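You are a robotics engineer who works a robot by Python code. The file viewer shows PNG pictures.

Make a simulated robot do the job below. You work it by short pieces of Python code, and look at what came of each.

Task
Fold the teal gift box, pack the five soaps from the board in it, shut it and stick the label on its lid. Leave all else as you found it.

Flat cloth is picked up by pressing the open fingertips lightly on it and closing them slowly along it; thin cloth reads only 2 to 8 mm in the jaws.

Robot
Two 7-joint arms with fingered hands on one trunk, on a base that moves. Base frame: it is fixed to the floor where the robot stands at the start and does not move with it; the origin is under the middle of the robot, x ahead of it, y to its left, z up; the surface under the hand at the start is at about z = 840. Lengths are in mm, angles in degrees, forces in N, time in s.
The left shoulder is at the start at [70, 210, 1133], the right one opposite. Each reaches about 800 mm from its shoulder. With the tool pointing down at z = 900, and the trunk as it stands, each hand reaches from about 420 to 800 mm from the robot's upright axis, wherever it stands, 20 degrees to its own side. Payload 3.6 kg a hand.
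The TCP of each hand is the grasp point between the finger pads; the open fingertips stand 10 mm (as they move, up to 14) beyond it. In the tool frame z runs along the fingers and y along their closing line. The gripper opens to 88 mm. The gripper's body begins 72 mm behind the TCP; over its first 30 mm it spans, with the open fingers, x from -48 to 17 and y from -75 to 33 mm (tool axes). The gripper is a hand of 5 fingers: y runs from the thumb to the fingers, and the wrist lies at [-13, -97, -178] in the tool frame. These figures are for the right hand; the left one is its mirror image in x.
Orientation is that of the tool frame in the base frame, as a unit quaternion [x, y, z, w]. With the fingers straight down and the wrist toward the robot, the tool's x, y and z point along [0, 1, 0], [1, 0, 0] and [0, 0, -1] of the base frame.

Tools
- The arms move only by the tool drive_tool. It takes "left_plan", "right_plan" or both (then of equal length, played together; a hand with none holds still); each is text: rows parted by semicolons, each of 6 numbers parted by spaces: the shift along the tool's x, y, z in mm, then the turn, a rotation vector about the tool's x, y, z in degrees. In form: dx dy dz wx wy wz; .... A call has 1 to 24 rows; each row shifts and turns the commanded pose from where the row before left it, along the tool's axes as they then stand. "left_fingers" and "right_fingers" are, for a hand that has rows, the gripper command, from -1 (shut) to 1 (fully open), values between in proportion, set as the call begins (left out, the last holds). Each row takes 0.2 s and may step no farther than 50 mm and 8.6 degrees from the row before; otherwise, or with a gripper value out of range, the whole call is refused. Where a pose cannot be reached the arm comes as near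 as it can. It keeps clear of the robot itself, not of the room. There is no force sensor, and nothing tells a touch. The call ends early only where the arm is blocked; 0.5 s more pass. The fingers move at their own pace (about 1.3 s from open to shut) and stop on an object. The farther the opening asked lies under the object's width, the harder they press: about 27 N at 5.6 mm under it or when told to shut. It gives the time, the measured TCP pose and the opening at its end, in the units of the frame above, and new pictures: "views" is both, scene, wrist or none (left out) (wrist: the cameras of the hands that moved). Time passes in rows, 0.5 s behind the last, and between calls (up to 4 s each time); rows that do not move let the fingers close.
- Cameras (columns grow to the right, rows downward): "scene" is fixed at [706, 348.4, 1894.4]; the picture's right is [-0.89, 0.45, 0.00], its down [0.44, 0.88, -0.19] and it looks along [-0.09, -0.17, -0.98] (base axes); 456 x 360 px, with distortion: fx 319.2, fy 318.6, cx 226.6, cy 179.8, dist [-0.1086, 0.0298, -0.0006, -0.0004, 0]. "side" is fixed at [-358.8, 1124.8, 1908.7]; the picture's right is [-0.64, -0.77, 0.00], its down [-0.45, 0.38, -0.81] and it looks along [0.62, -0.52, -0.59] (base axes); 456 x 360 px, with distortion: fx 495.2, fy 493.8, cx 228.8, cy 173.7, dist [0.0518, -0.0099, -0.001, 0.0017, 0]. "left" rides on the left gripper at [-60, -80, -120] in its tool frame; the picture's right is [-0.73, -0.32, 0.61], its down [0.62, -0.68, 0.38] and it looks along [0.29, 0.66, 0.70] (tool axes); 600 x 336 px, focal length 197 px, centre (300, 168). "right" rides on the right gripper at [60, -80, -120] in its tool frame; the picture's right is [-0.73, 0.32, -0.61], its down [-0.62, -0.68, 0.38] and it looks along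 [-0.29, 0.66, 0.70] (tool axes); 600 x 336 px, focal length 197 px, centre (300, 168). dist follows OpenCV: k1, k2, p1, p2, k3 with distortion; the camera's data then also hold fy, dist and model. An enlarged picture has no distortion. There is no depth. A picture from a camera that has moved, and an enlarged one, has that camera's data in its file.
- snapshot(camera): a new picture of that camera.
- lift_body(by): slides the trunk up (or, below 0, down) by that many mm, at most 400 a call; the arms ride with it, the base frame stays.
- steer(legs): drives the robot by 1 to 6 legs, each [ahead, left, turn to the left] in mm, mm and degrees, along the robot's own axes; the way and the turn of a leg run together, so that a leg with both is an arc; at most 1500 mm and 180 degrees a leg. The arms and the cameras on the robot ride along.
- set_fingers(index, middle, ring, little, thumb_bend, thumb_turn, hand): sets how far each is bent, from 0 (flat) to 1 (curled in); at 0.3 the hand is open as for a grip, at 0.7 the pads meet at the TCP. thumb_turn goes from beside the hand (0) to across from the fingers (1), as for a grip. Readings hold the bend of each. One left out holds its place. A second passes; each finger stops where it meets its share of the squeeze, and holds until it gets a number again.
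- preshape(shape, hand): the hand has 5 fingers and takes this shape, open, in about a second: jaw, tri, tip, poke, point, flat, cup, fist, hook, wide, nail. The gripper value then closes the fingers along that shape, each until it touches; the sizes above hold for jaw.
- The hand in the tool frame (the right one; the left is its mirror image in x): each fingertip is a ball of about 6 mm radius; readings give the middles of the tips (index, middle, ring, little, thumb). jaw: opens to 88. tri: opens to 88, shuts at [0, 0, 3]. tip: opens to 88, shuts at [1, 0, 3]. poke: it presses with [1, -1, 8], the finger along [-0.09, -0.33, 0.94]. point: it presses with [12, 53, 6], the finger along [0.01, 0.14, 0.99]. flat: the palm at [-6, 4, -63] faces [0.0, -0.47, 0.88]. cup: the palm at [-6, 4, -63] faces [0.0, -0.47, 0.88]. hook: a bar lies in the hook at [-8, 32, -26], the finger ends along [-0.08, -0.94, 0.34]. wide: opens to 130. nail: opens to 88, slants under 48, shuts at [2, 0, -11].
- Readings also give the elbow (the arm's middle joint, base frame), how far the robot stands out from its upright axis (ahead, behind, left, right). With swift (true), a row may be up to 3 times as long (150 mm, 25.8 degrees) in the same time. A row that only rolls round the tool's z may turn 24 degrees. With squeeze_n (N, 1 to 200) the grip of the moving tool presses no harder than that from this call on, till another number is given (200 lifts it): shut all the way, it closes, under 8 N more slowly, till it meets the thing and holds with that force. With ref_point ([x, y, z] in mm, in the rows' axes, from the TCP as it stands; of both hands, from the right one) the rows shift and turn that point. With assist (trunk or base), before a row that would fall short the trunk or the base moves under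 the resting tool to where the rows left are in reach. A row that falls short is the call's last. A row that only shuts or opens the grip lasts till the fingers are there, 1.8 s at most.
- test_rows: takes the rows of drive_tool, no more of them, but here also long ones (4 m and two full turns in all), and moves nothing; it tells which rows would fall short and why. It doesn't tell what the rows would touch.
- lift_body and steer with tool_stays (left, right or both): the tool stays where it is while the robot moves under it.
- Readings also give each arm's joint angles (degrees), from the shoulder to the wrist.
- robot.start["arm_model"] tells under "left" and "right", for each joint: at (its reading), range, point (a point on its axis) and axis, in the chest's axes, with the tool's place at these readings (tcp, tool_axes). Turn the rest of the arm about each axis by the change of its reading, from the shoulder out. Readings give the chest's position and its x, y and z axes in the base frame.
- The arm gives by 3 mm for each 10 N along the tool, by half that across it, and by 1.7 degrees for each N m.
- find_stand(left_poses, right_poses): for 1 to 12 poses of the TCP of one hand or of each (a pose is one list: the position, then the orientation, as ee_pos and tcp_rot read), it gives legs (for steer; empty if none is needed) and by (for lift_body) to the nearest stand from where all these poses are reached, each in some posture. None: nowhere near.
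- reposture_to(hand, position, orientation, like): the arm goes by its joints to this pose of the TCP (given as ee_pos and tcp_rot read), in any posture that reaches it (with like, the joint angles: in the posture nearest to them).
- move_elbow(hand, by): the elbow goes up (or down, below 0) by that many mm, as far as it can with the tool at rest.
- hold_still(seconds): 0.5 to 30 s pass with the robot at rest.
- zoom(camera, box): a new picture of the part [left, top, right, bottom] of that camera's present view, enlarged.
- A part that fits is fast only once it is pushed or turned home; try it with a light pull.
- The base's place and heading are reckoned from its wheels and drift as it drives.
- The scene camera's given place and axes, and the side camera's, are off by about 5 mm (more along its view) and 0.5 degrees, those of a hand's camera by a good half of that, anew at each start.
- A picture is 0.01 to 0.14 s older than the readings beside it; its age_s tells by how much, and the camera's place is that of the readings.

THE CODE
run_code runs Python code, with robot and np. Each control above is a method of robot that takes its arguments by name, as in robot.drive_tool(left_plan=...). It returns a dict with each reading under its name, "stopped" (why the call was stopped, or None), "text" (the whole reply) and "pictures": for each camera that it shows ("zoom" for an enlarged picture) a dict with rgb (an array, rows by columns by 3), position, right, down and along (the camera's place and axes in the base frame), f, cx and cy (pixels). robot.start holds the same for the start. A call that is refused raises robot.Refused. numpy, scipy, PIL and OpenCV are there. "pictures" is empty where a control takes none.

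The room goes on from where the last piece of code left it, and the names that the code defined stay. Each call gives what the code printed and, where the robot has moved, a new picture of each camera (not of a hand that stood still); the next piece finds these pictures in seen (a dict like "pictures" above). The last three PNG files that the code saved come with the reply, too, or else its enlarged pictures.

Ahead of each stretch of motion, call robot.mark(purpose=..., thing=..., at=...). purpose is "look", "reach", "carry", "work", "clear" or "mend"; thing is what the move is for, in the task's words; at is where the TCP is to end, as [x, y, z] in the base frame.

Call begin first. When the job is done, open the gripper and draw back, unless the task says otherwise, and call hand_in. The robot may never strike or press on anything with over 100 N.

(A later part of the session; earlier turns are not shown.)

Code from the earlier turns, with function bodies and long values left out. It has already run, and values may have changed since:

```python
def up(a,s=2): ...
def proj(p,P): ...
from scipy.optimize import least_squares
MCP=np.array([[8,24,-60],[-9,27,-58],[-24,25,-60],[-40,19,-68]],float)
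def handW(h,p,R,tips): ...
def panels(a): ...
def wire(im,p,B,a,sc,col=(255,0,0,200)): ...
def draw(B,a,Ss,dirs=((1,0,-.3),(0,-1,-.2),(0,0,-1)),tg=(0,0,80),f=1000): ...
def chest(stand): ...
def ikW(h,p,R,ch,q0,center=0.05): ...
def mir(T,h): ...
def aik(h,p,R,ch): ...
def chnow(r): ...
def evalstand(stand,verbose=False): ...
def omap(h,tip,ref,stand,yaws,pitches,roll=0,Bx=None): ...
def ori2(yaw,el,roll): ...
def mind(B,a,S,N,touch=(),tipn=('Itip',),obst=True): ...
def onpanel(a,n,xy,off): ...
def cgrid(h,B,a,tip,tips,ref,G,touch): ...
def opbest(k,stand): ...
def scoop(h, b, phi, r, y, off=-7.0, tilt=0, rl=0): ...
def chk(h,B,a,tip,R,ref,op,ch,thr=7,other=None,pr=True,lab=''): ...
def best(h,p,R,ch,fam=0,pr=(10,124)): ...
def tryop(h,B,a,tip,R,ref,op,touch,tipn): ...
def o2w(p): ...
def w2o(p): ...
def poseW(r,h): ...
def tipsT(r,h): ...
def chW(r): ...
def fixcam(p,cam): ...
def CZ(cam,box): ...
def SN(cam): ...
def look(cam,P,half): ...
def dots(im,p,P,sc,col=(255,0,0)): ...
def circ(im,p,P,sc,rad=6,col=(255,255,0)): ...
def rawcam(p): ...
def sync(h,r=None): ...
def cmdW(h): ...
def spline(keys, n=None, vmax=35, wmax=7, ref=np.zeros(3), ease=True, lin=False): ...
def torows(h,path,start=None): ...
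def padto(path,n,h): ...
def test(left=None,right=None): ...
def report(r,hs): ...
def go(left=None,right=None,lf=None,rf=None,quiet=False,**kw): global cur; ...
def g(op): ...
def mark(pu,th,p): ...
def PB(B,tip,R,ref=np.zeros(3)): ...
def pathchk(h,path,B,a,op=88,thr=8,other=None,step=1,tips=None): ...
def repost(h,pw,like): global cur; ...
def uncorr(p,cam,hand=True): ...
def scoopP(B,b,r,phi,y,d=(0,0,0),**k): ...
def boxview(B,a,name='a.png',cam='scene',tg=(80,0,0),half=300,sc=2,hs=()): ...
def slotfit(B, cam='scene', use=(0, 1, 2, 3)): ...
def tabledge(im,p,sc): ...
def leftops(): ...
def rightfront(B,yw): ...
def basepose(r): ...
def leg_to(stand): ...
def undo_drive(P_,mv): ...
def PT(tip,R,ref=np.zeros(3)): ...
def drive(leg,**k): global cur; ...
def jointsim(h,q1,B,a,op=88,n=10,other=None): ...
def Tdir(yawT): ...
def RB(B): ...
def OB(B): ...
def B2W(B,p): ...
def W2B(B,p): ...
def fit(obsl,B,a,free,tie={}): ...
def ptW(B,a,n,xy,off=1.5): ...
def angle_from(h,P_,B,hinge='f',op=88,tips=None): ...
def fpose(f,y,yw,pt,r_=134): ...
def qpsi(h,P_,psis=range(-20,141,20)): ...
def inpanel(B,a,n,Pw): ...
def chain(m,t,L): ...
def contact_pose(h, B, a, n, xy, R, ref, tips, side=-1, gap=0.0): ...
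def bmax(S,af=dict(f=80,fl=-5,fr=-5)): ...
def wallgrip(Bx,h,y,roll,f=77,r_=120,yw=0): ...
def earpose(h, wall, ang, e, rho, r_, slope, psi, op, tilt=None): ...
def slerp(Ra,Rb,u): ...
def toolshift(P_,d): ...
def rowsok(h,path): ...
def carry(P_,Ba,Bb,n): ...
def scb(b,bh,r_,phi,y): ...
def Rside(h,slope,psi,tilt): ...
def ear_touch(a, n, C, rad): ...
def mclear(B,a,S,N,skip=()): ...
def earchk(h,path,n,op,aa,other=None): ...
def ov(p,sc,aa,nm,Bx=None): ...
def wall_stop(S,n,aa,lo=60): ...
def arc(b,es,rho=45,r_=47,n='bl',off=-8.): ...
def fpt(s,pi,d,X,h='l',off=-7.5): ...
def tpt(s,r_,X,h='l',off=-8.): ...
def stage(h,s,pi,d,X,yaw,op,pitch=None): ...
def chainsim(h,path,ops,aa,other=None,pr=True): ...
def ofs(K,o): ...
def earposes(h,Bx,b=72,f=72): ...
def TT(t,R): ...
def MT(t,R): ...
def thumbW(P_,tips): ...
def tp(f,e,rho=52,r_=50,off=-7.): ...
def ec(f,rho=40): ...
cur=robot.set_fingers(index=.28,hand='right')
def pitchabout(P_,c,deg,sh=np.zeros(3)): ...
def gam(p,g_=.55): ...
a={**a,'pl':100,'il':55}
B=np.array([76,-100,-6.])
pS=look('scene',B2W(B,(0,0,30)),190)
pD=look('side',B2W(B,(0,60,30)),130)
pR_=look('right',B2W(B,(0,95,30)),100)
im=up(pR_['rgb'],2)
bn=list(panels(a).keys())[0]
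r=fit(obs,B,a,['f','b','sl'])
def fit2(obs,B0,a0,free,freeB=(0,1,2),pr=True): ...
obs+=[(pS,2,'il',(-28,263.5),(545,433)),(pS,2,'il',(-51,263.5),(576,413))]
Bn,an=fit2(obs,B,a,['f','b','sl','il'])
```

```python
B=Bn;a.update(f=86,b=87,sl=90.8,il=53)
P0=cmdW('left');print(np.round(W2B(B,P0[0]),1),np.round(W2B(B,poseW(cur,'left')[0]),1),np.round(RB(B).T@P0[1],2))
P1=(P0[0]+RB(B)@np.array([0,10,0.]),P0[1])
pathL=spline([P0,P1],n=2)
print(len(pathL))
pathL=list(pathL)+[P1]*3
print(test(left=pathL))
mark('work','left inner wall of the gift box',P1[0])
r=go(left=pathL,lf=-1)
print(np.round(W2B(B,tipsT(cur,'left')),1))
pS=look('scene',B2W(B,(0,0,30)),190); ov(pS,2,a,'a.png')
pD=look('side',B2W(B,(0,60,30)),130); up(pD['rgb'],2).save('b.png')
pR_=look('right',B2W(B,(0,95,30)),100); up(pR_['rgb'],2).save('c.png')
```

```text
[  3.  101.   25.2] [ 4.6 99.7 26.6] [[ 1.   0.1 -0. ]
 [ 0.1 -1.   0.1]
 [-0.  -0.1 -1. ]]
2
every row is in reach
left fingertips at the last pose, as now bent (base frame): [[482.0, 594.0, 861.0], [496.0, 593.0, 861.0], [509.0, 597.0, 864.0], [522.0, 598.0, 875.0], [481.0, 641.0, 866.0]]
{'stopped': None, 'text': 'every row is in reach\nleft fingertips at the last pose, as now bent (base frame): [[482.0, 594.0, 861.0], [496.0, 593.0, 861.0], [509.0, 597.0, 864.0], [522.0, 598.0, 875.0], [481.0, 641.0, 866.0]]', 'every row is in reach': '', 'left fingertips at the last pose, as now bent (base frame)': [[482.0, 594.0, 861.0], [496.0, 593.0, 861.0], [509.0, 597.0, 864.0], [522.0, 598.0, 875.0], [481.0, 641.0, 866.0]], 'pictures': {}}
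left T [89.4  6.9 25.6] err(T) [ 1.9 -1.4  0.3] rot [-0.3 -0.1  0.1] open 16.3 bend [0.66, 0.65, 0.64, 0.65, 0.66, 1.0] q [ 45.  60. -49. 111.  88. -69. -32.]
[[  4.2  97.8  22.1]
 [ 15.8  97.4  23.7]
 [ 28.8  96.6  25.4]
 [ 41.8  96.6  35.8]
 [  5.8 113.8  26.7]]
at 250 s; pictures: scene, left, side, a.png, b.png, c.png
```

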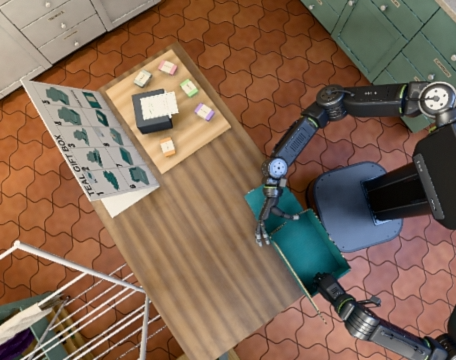

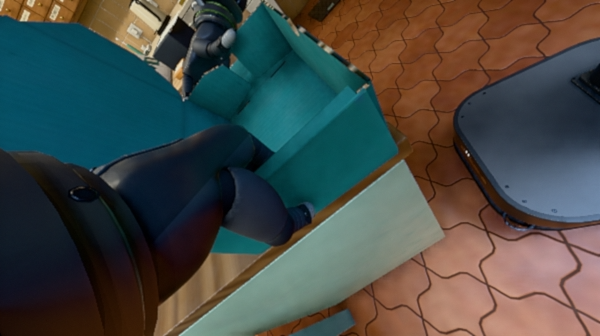

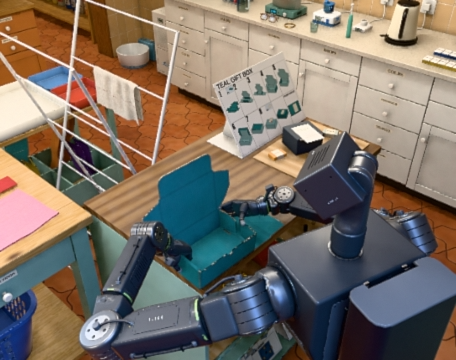

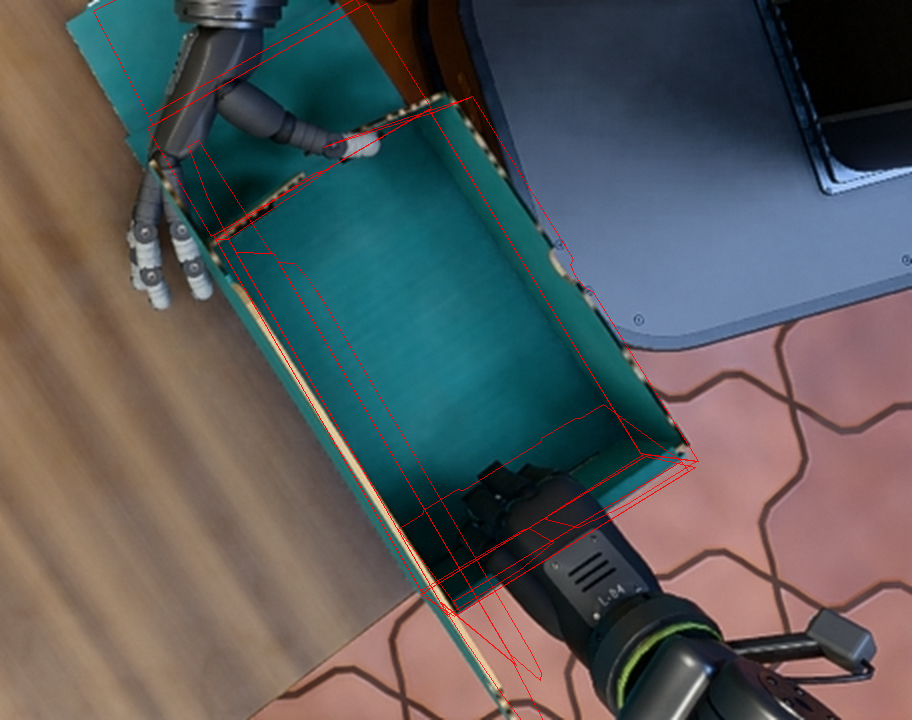

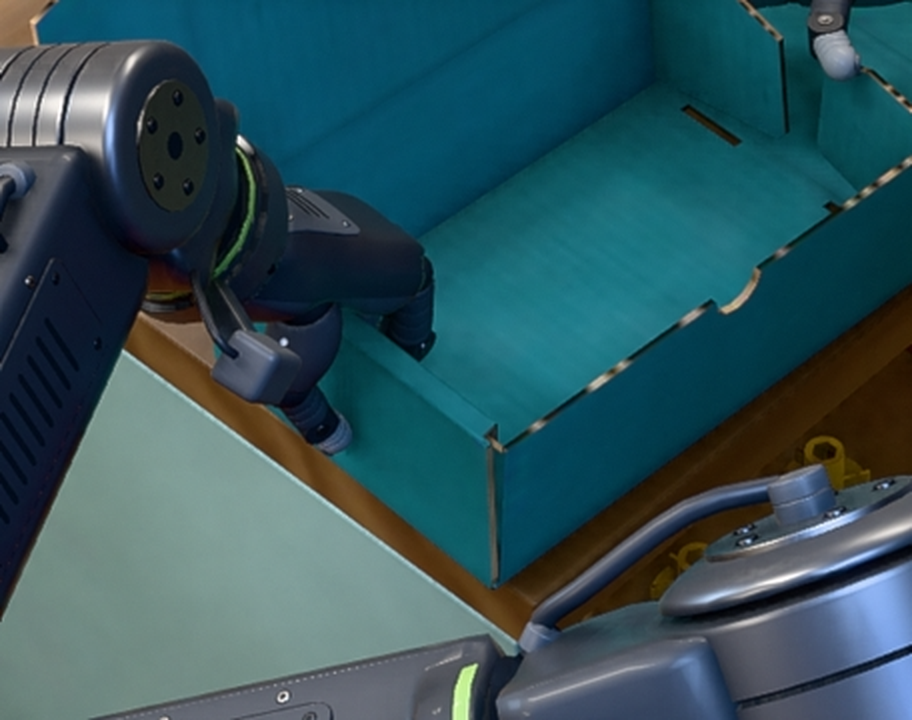

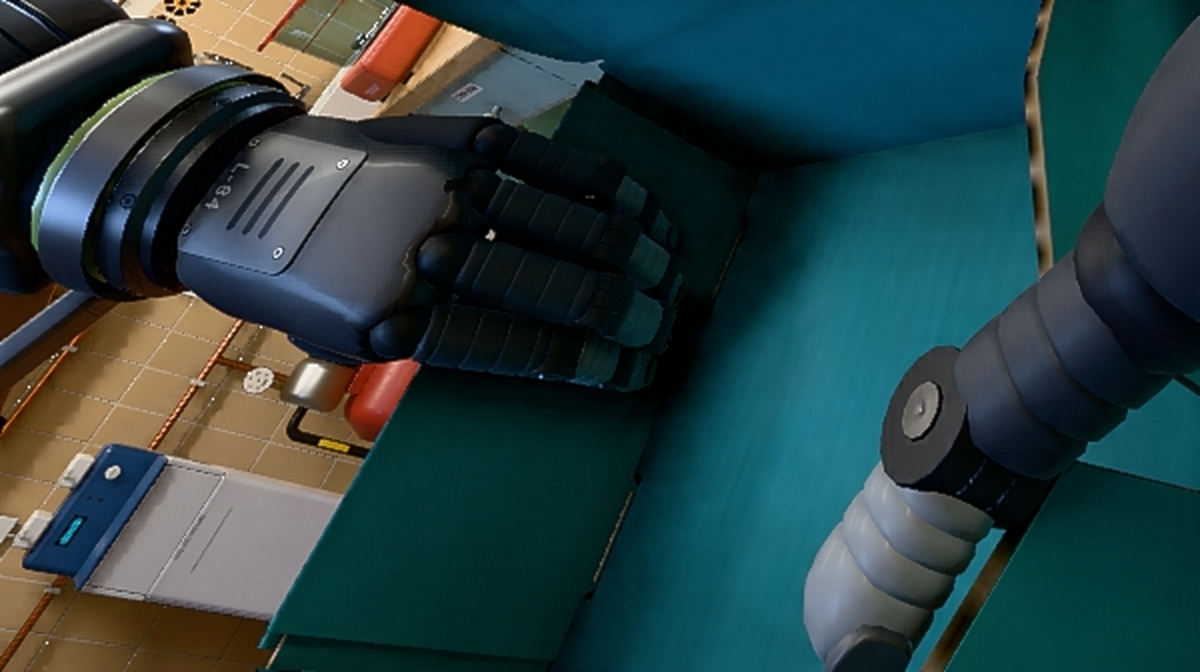

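```python
obs=[(pS,2,'f',(-145.5,-111),(446,94)),(pS,2,'f',(-145.5,111),(688,447)),
     (pD,2,'base',(39.3,-107,1.5),(711,126)),(pD,2,'sl',(-75.5,113.5),(494,584)),(pD,2,'sl',(-75.5,185.5),(489,437)),(pD,2,'f',(-145.5,111),(503,449))]
Bn,an=fit2(obs,B,a,['f','sl'])
B=Bn;a.update(f=an['f'],sl=an['sl'],pl=70,il=103)
print(np.round(W2B(B,tipsT(cur,'left')),1))
def gsave(p,nm,sc=2,gm=0.55):
    x=(255*(p['rgb']/255.)**gm).astype(np.uint8);im=up(x,sc);im.save(nm);return im
pz=look('right',B2W(B,(-30,100,15)),50);gsave(pz,'a.png')
pz2=look('scene',B2W(B,(-35,100,30)),70);gsave(pz2,'b.png')
pz3=look('side',B2W(B,(-60,105,45)),55);gsave(pz3,'c.png')
```

```text
B [  84.3 -109.5   -2.6] {'f': np.float64(83.3), 'sl': np.float64(92.5)} res mm [1.2 1.8 2.1 1.7 1.  1.5]
[[ -1.6 104.5  22.1]
 [ 10.  103.6  23.7]
 [ 23.  102.3  25.4]
 [ 35.9 101.8  35.8]
 [  0.7 120.4  26.7]]
at 250 s; pictures: a.png, b.png, c.png
```

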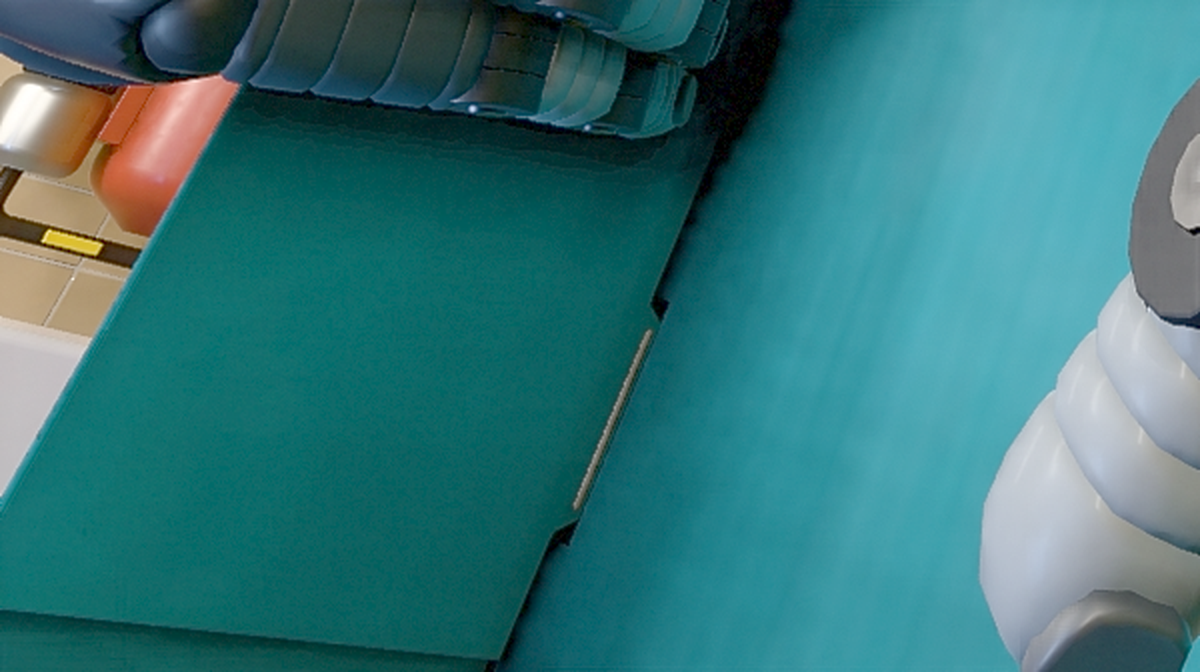

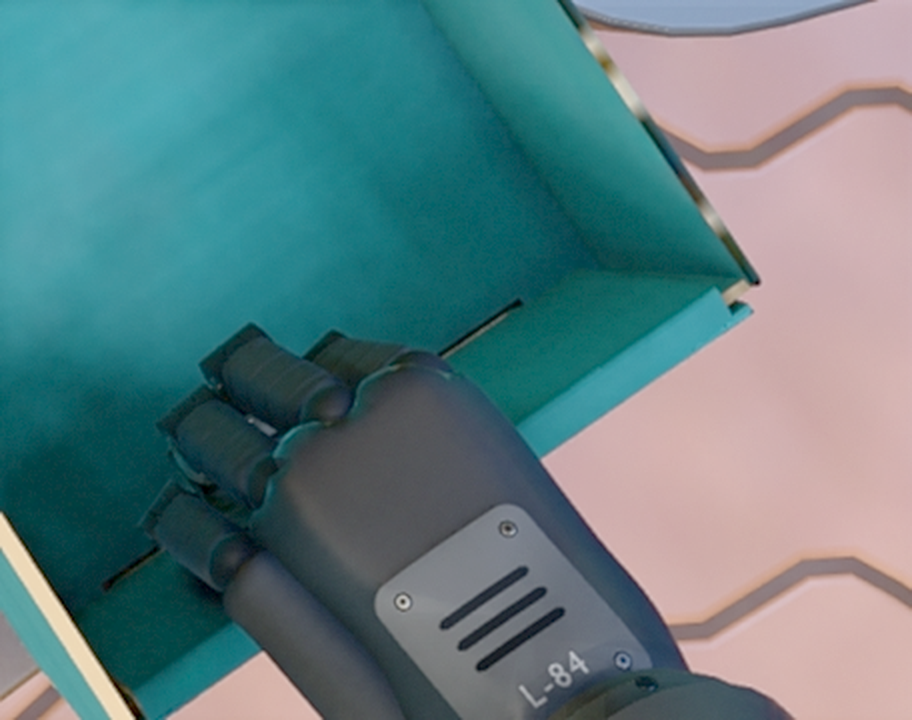

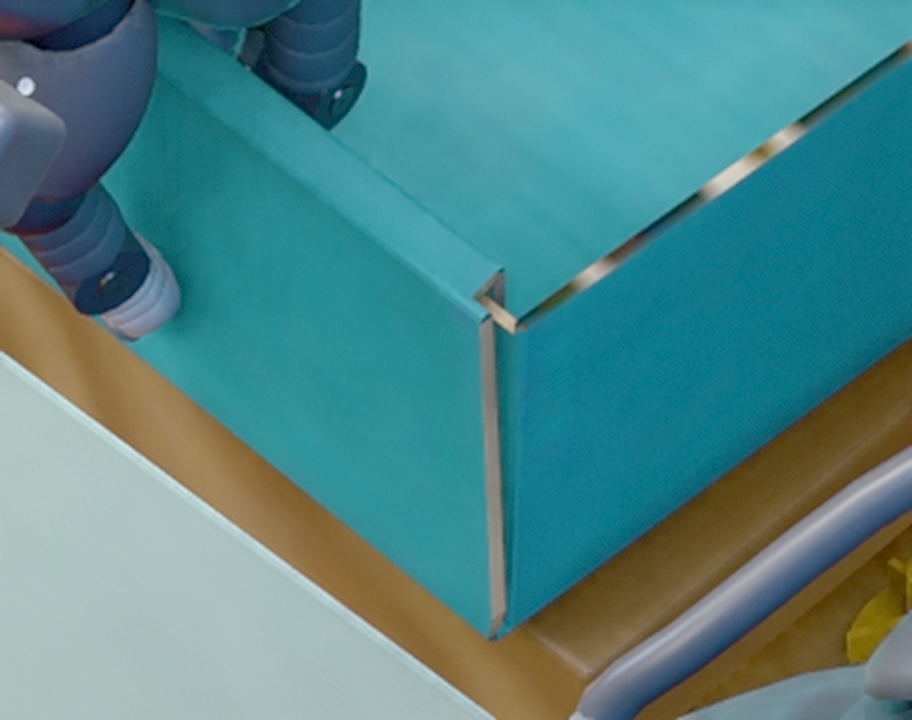

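```python
print(r['text'])
P0=cmdW('left')
c=tipsT(cur,'left')[4]
P1=pitchabout(P0,c,4,np.array([0,0,-8.]))
pathL=list(spline([P0,P1],n=3))+[P1]
print(test(left=pathL)['text'][:30])
mark('work','left inner wall of the gift box',P1[0])
r=go(left=pathL,lf=-1,squeeze_n=14)
print(r['text'])
print(np.round(W2B(B,tipsT(cur,'left')),1))
pz=look('right',B2W(B,(-30,100,15)),50);gsave(pz,'a.png')
pz2=look('scene',B2W(B,(-35,100,30)),70);gsave(pz2,'b.png')
pz3=look('side',B2W(B,(-60,105,45)),55);gsave(pz3,'c.png')
```

```text
t: 250.2
left_ee_pos: [483.6, 617.4, 866.2]
left_tcp_rot: [0.998, 0.054, -0.001, -0.032]
left_opening: 16.3
left_shape: jaw
left_bend: [0.66, 0.65, 0.64, 0.65, 0.66, 1.0]
left_fingertips: [[-1.4, 12.1, 2.7], [10.2, 13.0, 1.1], [23.1, 14.3, -0.7], [36.1, 14.2, -11.1], [1.0, -4.0, -0.9]]
left_joint angles: [45.1, 59.6, -49.1, 111.1, 87.5, -68.8, -32.4]
left_elbow: [290.1, 919.2, 1023.0]
right_ee_pos: [548.2, 409.9, 900.2]
right_tcp_rot: [0.535, 0.521, 0.396, -0.534]
right_opening: 104.4
right_shape: fingers
right_bend: [0.33, 0.16, 0.08, 0.0, 0.0, 1.0]
right_fingertips: [[6.7, 47.1, 3.3], [-8.7, 69.8, -2.7], [-26.0, 74.3, -12.0], [-44.9, 64.8, -32.0], [-0.6, -71.2, -13.2]]
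right_joint angles: [44.1, 29.7, -54.3, 79.4, 122.0, -36.1, 18.3]
right_elbow: [199.9, 114.3, 943.1]
left joints allow a turn about the tool's z of: [90.0, -70.0]
trunk travel left (down, up): [-667.0, 273.0]
robot x, y, heading: [-3.2, 507.0, -11.4]
stands out: [638.0, 267.0, 541.0, 420.0]
chest position: [-1.7, 505.8, 1132.3]
chest axes: [[0.9804, -0.1969, -0.0028], [0.1969, 0.9804, -0.0006], [0.0028, 0.0001, 1.0]]
every row is in reach
left fingertips at the last pose, as now bent (base frame): [[484.0, 606.0, 854.0], [495.0, 606.0, 855.0], [508.0, 606.0, 857.0], [521.0, 606.0, 867.0], [484.0, 622.0, 859.0]]
every row is in reach
left fin
left T [89.2  5.4 21.8] err(T) [ 1.8 -3.   4.7] rot [-0.2 -0.4 -0. ] open 14.6 bend [0.66, 0.66, 0.65, 0.67, 0.66, 1.0] q [ 49.  58. -53. 111.  85. -71. -30.]
t: 251.2
left_ee_pos: [483.7, 615.9, 862.4]
left_tcp_rot: [0.996, 0.053, 0.0, -0.068]
left_opening: 14.6
left_shape: jaw
left_bend: [0.66, 0.66, 0.65, 0.67, 0.66, 1.0]
left_fingertips: [[-5.0, 10.8, 2.6], [8.5, 12.6, 0.3], [22.5, 11.7, -2.1], [35.8, 11.8, -9.7], [-0.7, -6.2, 0.3]]
left_joint angles: [48.8, 58.3, -53.1, 110.7, 84.8, -71.3, -29.9]
left_elbow: [297.7, 911.4, 1028.1]
right_ee_pos: [547.6, 410.5, 900.3]
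right_tcp_rot: [0.535, 0.521, 0.396, -0.534]
right_opening: 104.5
right_shape: fingers
right_bend: [0.33, 0.16, 0.08, 0.0, 0.0, 1.0]
right_fingertips: [[6.7, 47.1, 3.3], [-8.7, 69.8, -2.7], [-26.0, 74.3, -12.0], [-44.9, 64.8, -32.0], [-0.6, -71.2, -13.2]]
right_joint angles: [44.1, 29.6, -54.3, 79.2, 122.1, -36.2, 18.2]
right_elbow: [199.9, 114.3, 943.1]
left joints allow a turn about the tool's z of: [90.0, -60.0]
trunk travel left (down, up): [-667.0, 273.0]
robot x, y, heading: [-3.2, 506.9, -11.4]
stands out: [638.0, 267.0, 535.0, 420.0]
chest position: [-1.5, 506.2, 1131.7]
chest axes: [[0.9804, -0.1969, -0.0017], [0.1969, 0.9804, 0.0003], [0.0016, -0.0007, 1.0]]
[[ -5.2 104.5  17.7]
 [  8.3 102.5  19.8]
 [ 22.3 103.2  22.4]
 [ 35.5 102.1  30. ]
 [ -1.  121.1  22.3]]
at 251 s; pictures: scene, left, side, a.png, b.png, c.png
```

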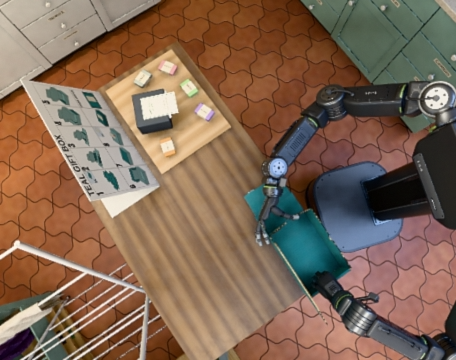

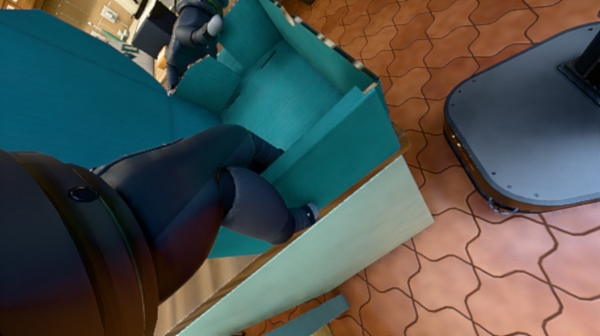

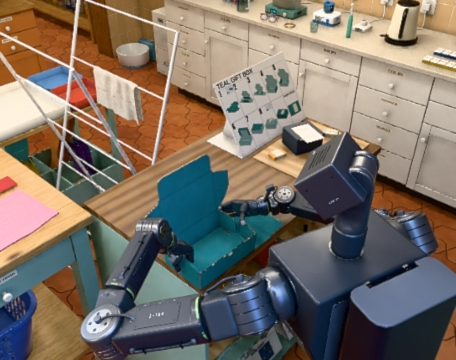

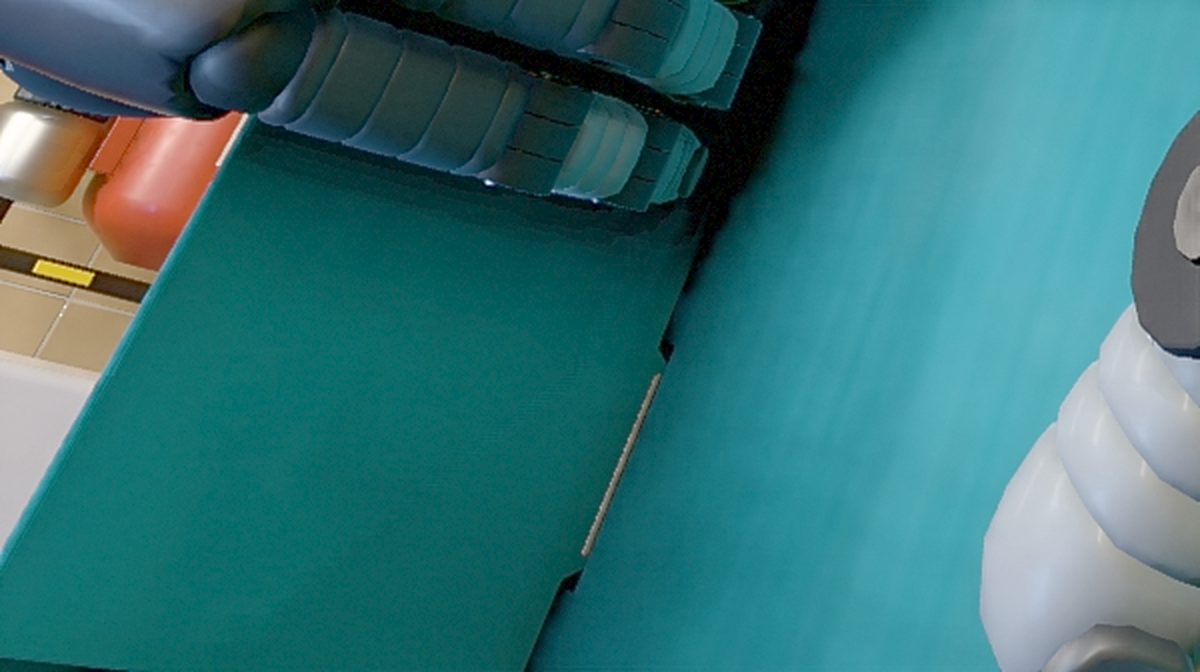

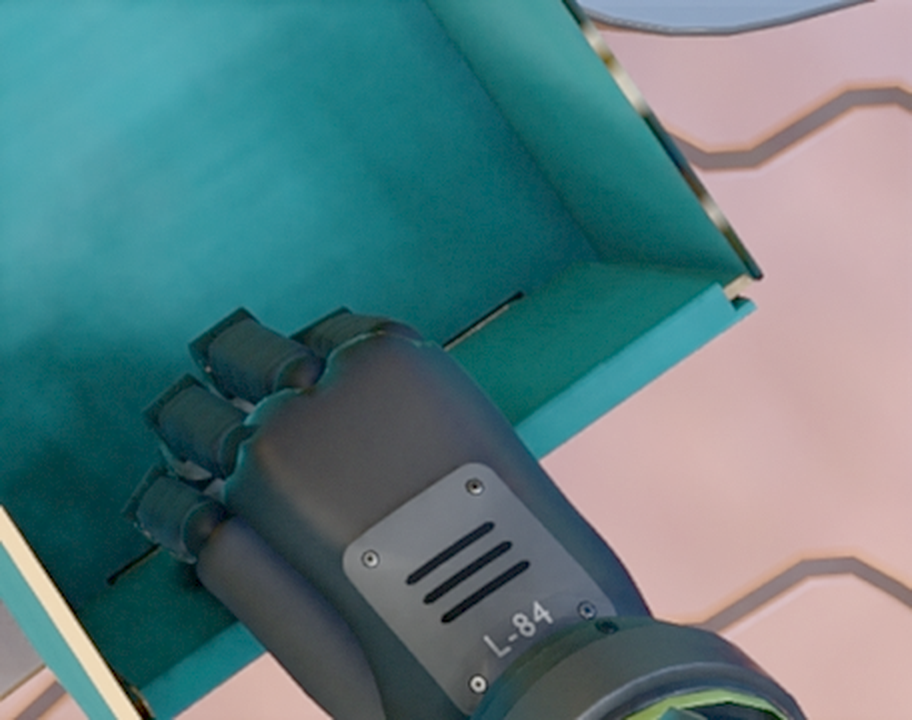

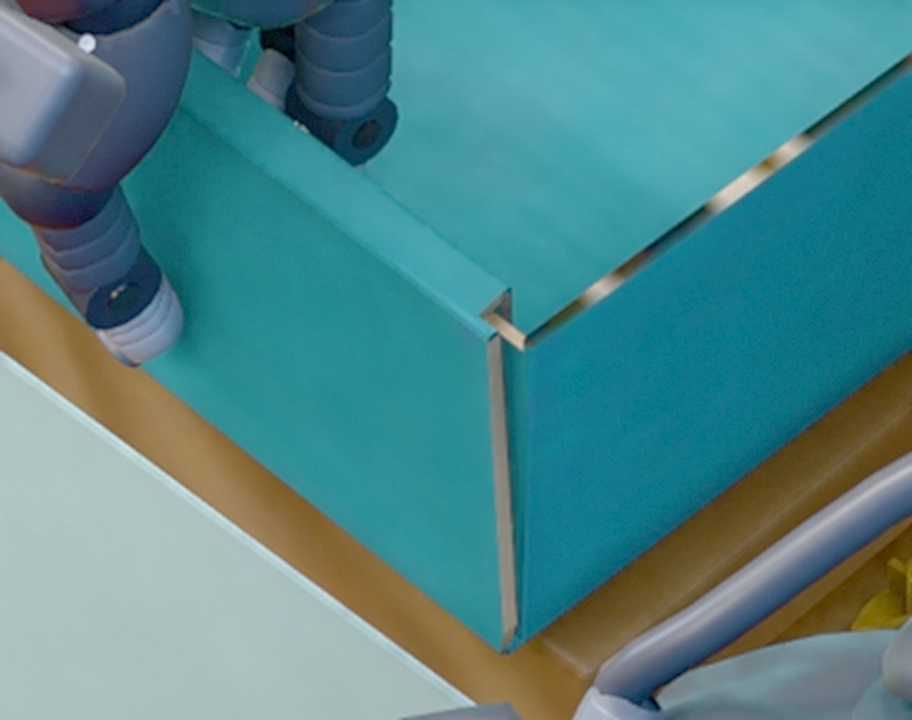

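```python
pz=look('right',B2W(B,(-39,107,3)),24);gsave(pz,'a.png')
pz2=look('scene',B2W(B,onpanel(a,'ir',(39,-261),0)),35);gsave(pz2,'b.png')
pz3=look('left',B2W(B,(-70,110,68)),22);gsave(pz3,'c.png')
print(pz['f'],np.round(W2B(B,pz['position'])),pz2['f'],pz3['f'],np.round(W2B(B,pz3['position'])))
```

```text
1879.1 [ -24. -209.  145.] 4616.9 728.5 [-60. 176. 149.]
at 251 s; pictures: a.png, b.png, c.png
```

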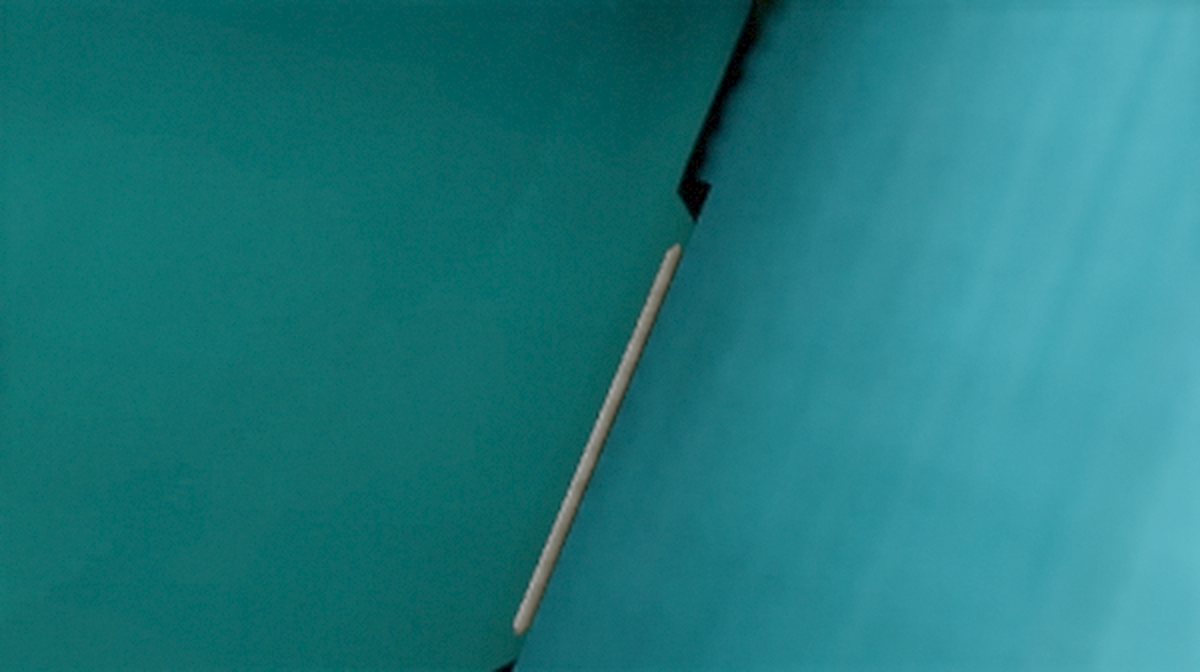

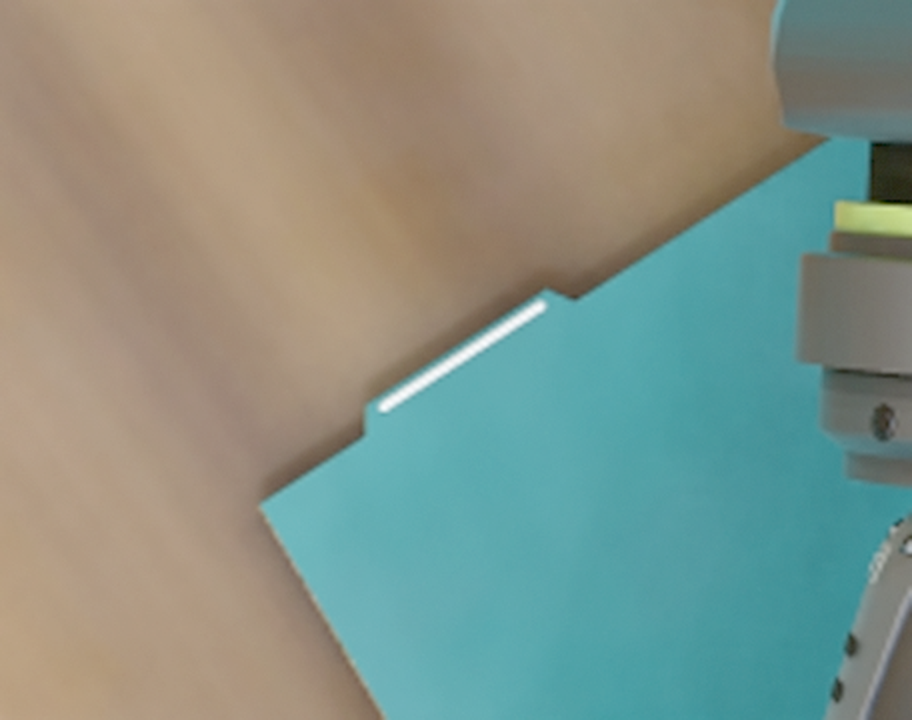

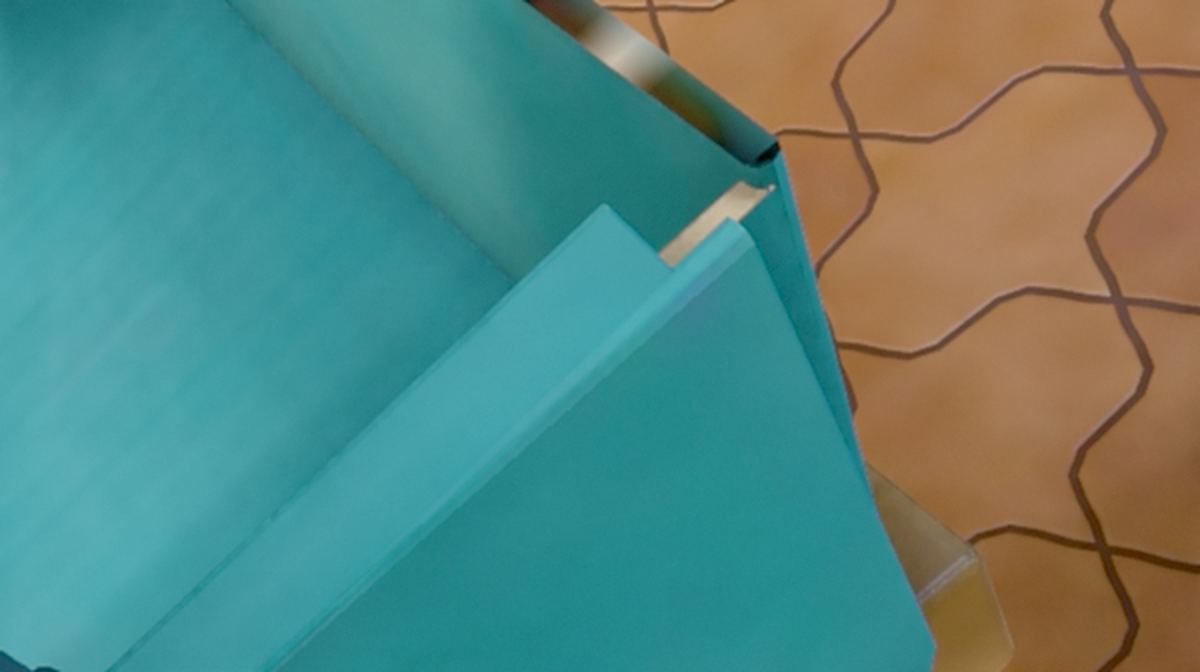

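```python
a.update(f=84,b=87,sl=91,pl=80,il=100)
pS=look('scene',B2W(B,(20,0,60)),230); ov(pS,2,a,'a.png')
pD=look('side',B2W(B,(30,0,110)),230); ov(pD,2,a,'b.png')
pL_=SN('left'); ov(pL_,2,a,'c.png')
```

```text
at 251 s; pictures: a.png, b.png, c.png
```

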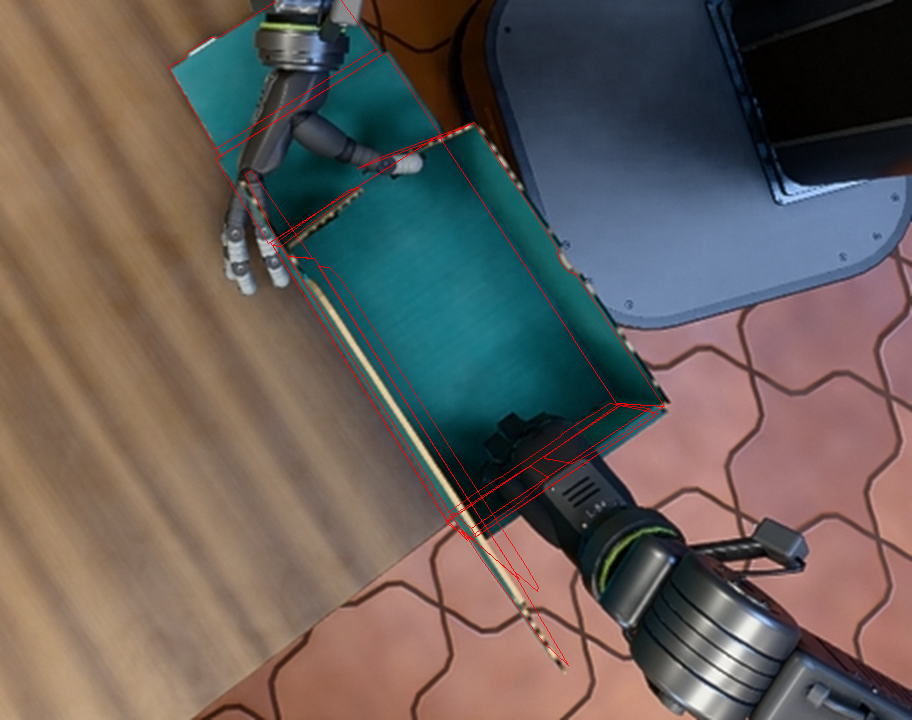

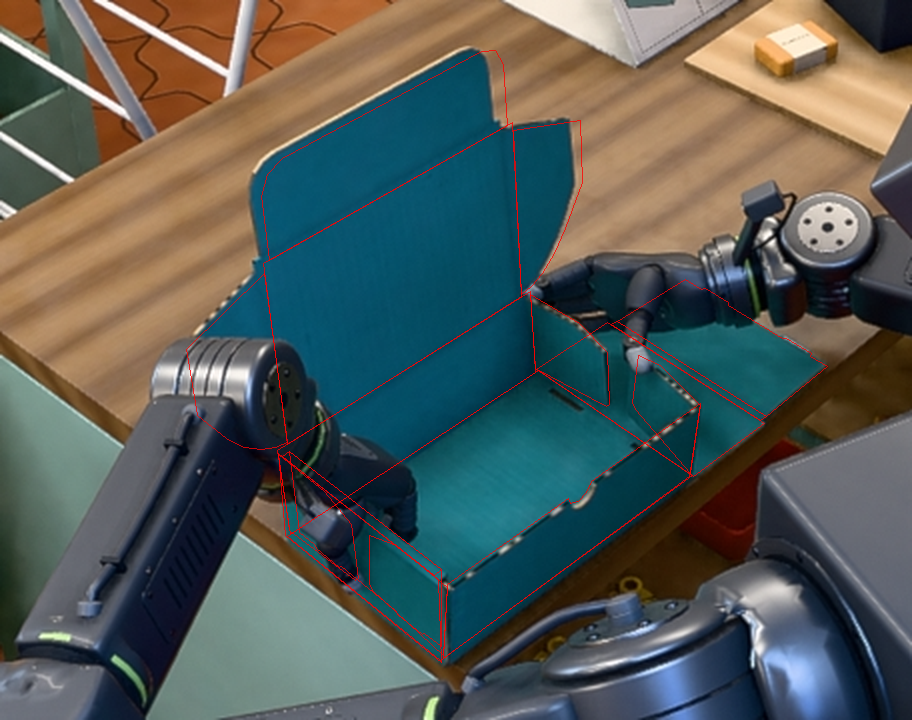

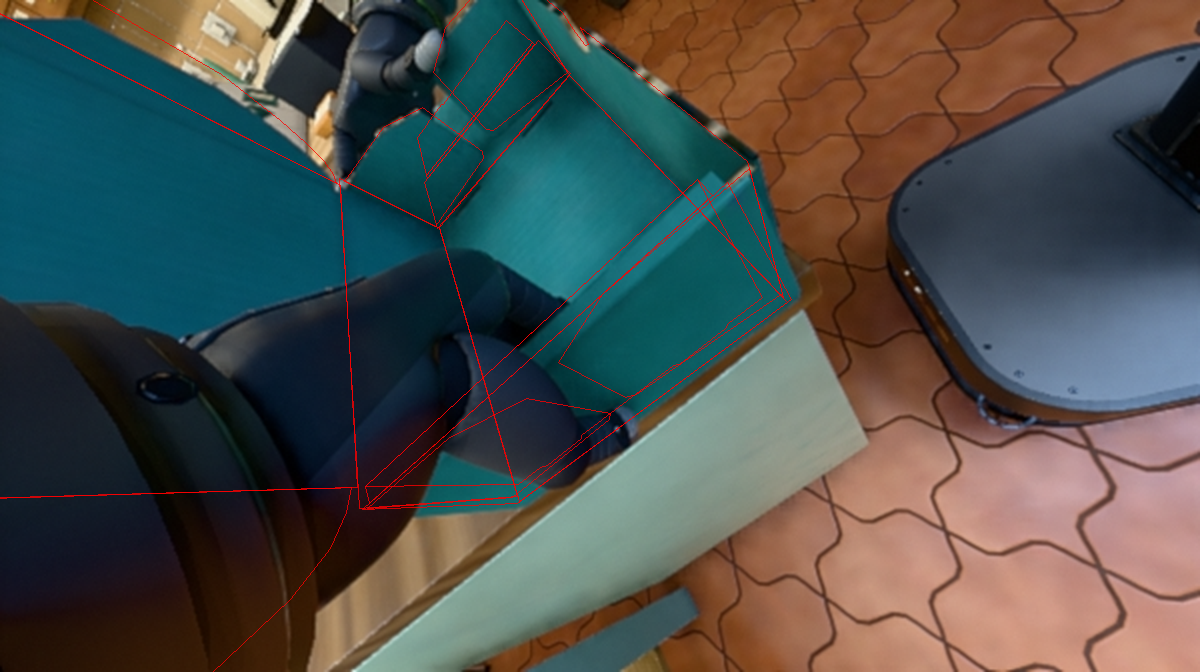

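```python
P0=cmdW('left');Pm=poseW(cur,'left')
T_=tipsT(cur,'left');c=(T_[4]+T_[:3].mean(0))/2+(P0[0]-Pm[0])
P1=pitchabout(P0,c,18,np.array([0,0,-9.])+RB(B)@np.array([0,1.,0]))
tl=np.array(cur['left_fingertips'])
for dz in (0,3,6):
    Px=pitchabout(Pm,c-(P0[0]-Pm[0]),18,np.array([0,0,-dz]))
    S,N=handW('left',Px[0],Px[1],tl);print(dz,mclear(B,a,S,N)[:6])
pathL=list(spline([P0,P1],n=5))+[P1]
print(test(left=pathL)['text'][:30])
```

```text
0 [(-12.2, 'pl:Tbase'), (-11.4, 'il:Tbase'), (-9.8, 'sl:Tmid'), (-4.4, 'fl:Tbase'), (0.1, 'bl:Mtip'), (6.5, 'base:Itip')]
3 [(-11.5, 'il:Tbase'), (-9.9, 'sl:Tmid'), (-9.3, 'pl:Tbase'), (-4.9, 'fl:Tbase'), (0.1, 'bl:Mtip'), (3.5, 'base:Itip')]
6 [(-11.5, 'il:Tbase'), (-9.9, 'sl:Tmid'), (-8.7, 'pl:Tbase'), (-5.2, 'fl:Tbase'), (0.0, 'bl:Tbase'), (0.5, 'base:Itip')]
every row is in reach
left fingertips at the last pose, as now bent (base frame): [[479.0, 609.0, 843.0], [493.0, 609.0, 844.0], [507.0, 610.0, 845.0], [521.0, 607.0, 854.0], [482.0, 624.0, 851.0]]
every row is in reach
left fin
at 251 s; pictures: scene, side
```

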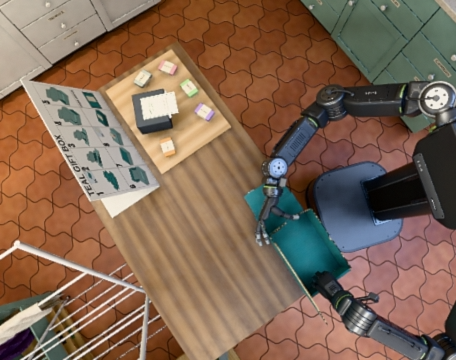

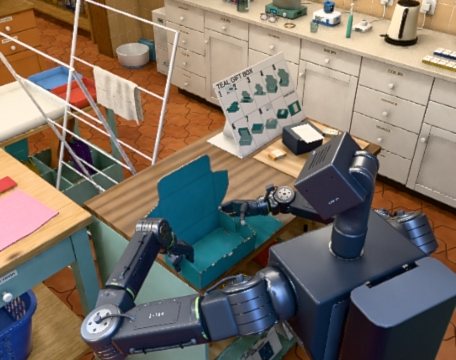

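```python
for deg in (0,-10,-20,-30):
  for dz in (0,4,8):
    Px=pitchabout(Pm,c-(P0[0]-Pm[0]),deg,np.array([0,0,-dz]))
    S,N=handW('left',Px[0],Px[1],tl)
    e=Px[1].T@(B2W(B,(8,106,76))-Px[0])
    print(deg,dz,[x for x in mclear(B,a,S,N) if x[1].split(':')[0] in('pl','base','sl')], 'edge in tool',np.round(e), 'palm gap',round(float((e-np.array([6,4,-63]))@np.array([0,-.47,.88])),1))
print(MCP)
pz3=look('left',B2W(B,(0,110,72)),40);gsave(pz3,'a.png')
pz2=look('side',B2W(B,(0,110,72)),60);gsave(pz2,'b.png')
pz=look('right',B2W(B,(65,107,65)),40);gsave(pz,'c.png')
```

```text
0 0 [(-1.5, 'sl:Tbase'), (-0.7, 'pl:Tbase'), (8.7, 'base:Itip')] edge in tool [  9.   2. -55.] palm gap 8.3
0 4 [(-1.5, 'sl:Tbase'), (0.1, 'pl:Tbase'), (4.7, 'base:Itip')] edge in tool [  9.   1. -59.] palm gap 5.1
0 8 [(-1.6, 'sl:Tbase'), (-0.6, 'pl:palm'), (0.7, 'base:Itip')] edge in tool [  9.   0. -63.] palm gap 1.8
-10 0 [(-0.5, 'pl:Lprox'), (-0.5, 'sl:Ttip'), (10.1, 'base:Itip')] edge in tool [  9.  11. -54.] palm gap 4.3
-10 4 [(-2.4, 'pl:Lprox'), (-0.6, 'sl:Ttip'), (6.1, 'base:Itip')] edge in tool [  9.  11. -58.] palm gap 0.7
-10 8 [(-5.3, 'pl:palm'), (-1.3, 'sl:palm'), (2.1, 'base:Itip')] edge in tool [  9.  11. -62.] palm gap -2.8
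-20 0 [(-5.5, 'pl:Iprox'), (-2.5, 'sl:Lprox'), (10.7, 'base:Ttip')] edge in tool [  9.  20. -52.] palm gap 1.9
-20 4 [(-5.8, 'pl:Lprox'), (-4.8, 'sl:Lprox'), (7.1, 'base:Ttip')] edge in tool [  9.  21. -56.] palm gap -1.9
-20 8 [(-8.9, 'pl:Lprox'), (-7.1, 'sl:Lprox'), (3.5, 'base:Itip')] edge in tool [  9.  22. -60.] palm gap -5.7
-30 0 [(-7.3, 'sl:Lprox'), (-7.1, 'pl:Iprox'), (9.2, 'base:Ttip')] edge in tool [  8.  29. -48.] palm gap 1.2
-30 4 [(-9.1, 'sl:Iprox'), (-8.9, 'pl:Rprox'), (5.6, 'base:Ttip')] edge in tool [  8.  31. -52.] palm gap -2.8
-30 8 [(-9.0, 'sl:Iprox'), (-4.9, 'pl:Rprox'), (2.3, 'base:Ttip')] edge in tool [  8.  32. -56.] palm gap -6.7
[[  8.  22. -64.]
 [ -9.  25. -63.]
 [-24.  22. -64.]
 [-40.  16. -70.]]
at 251 s; pictures: a.png, b.png, c.png
```

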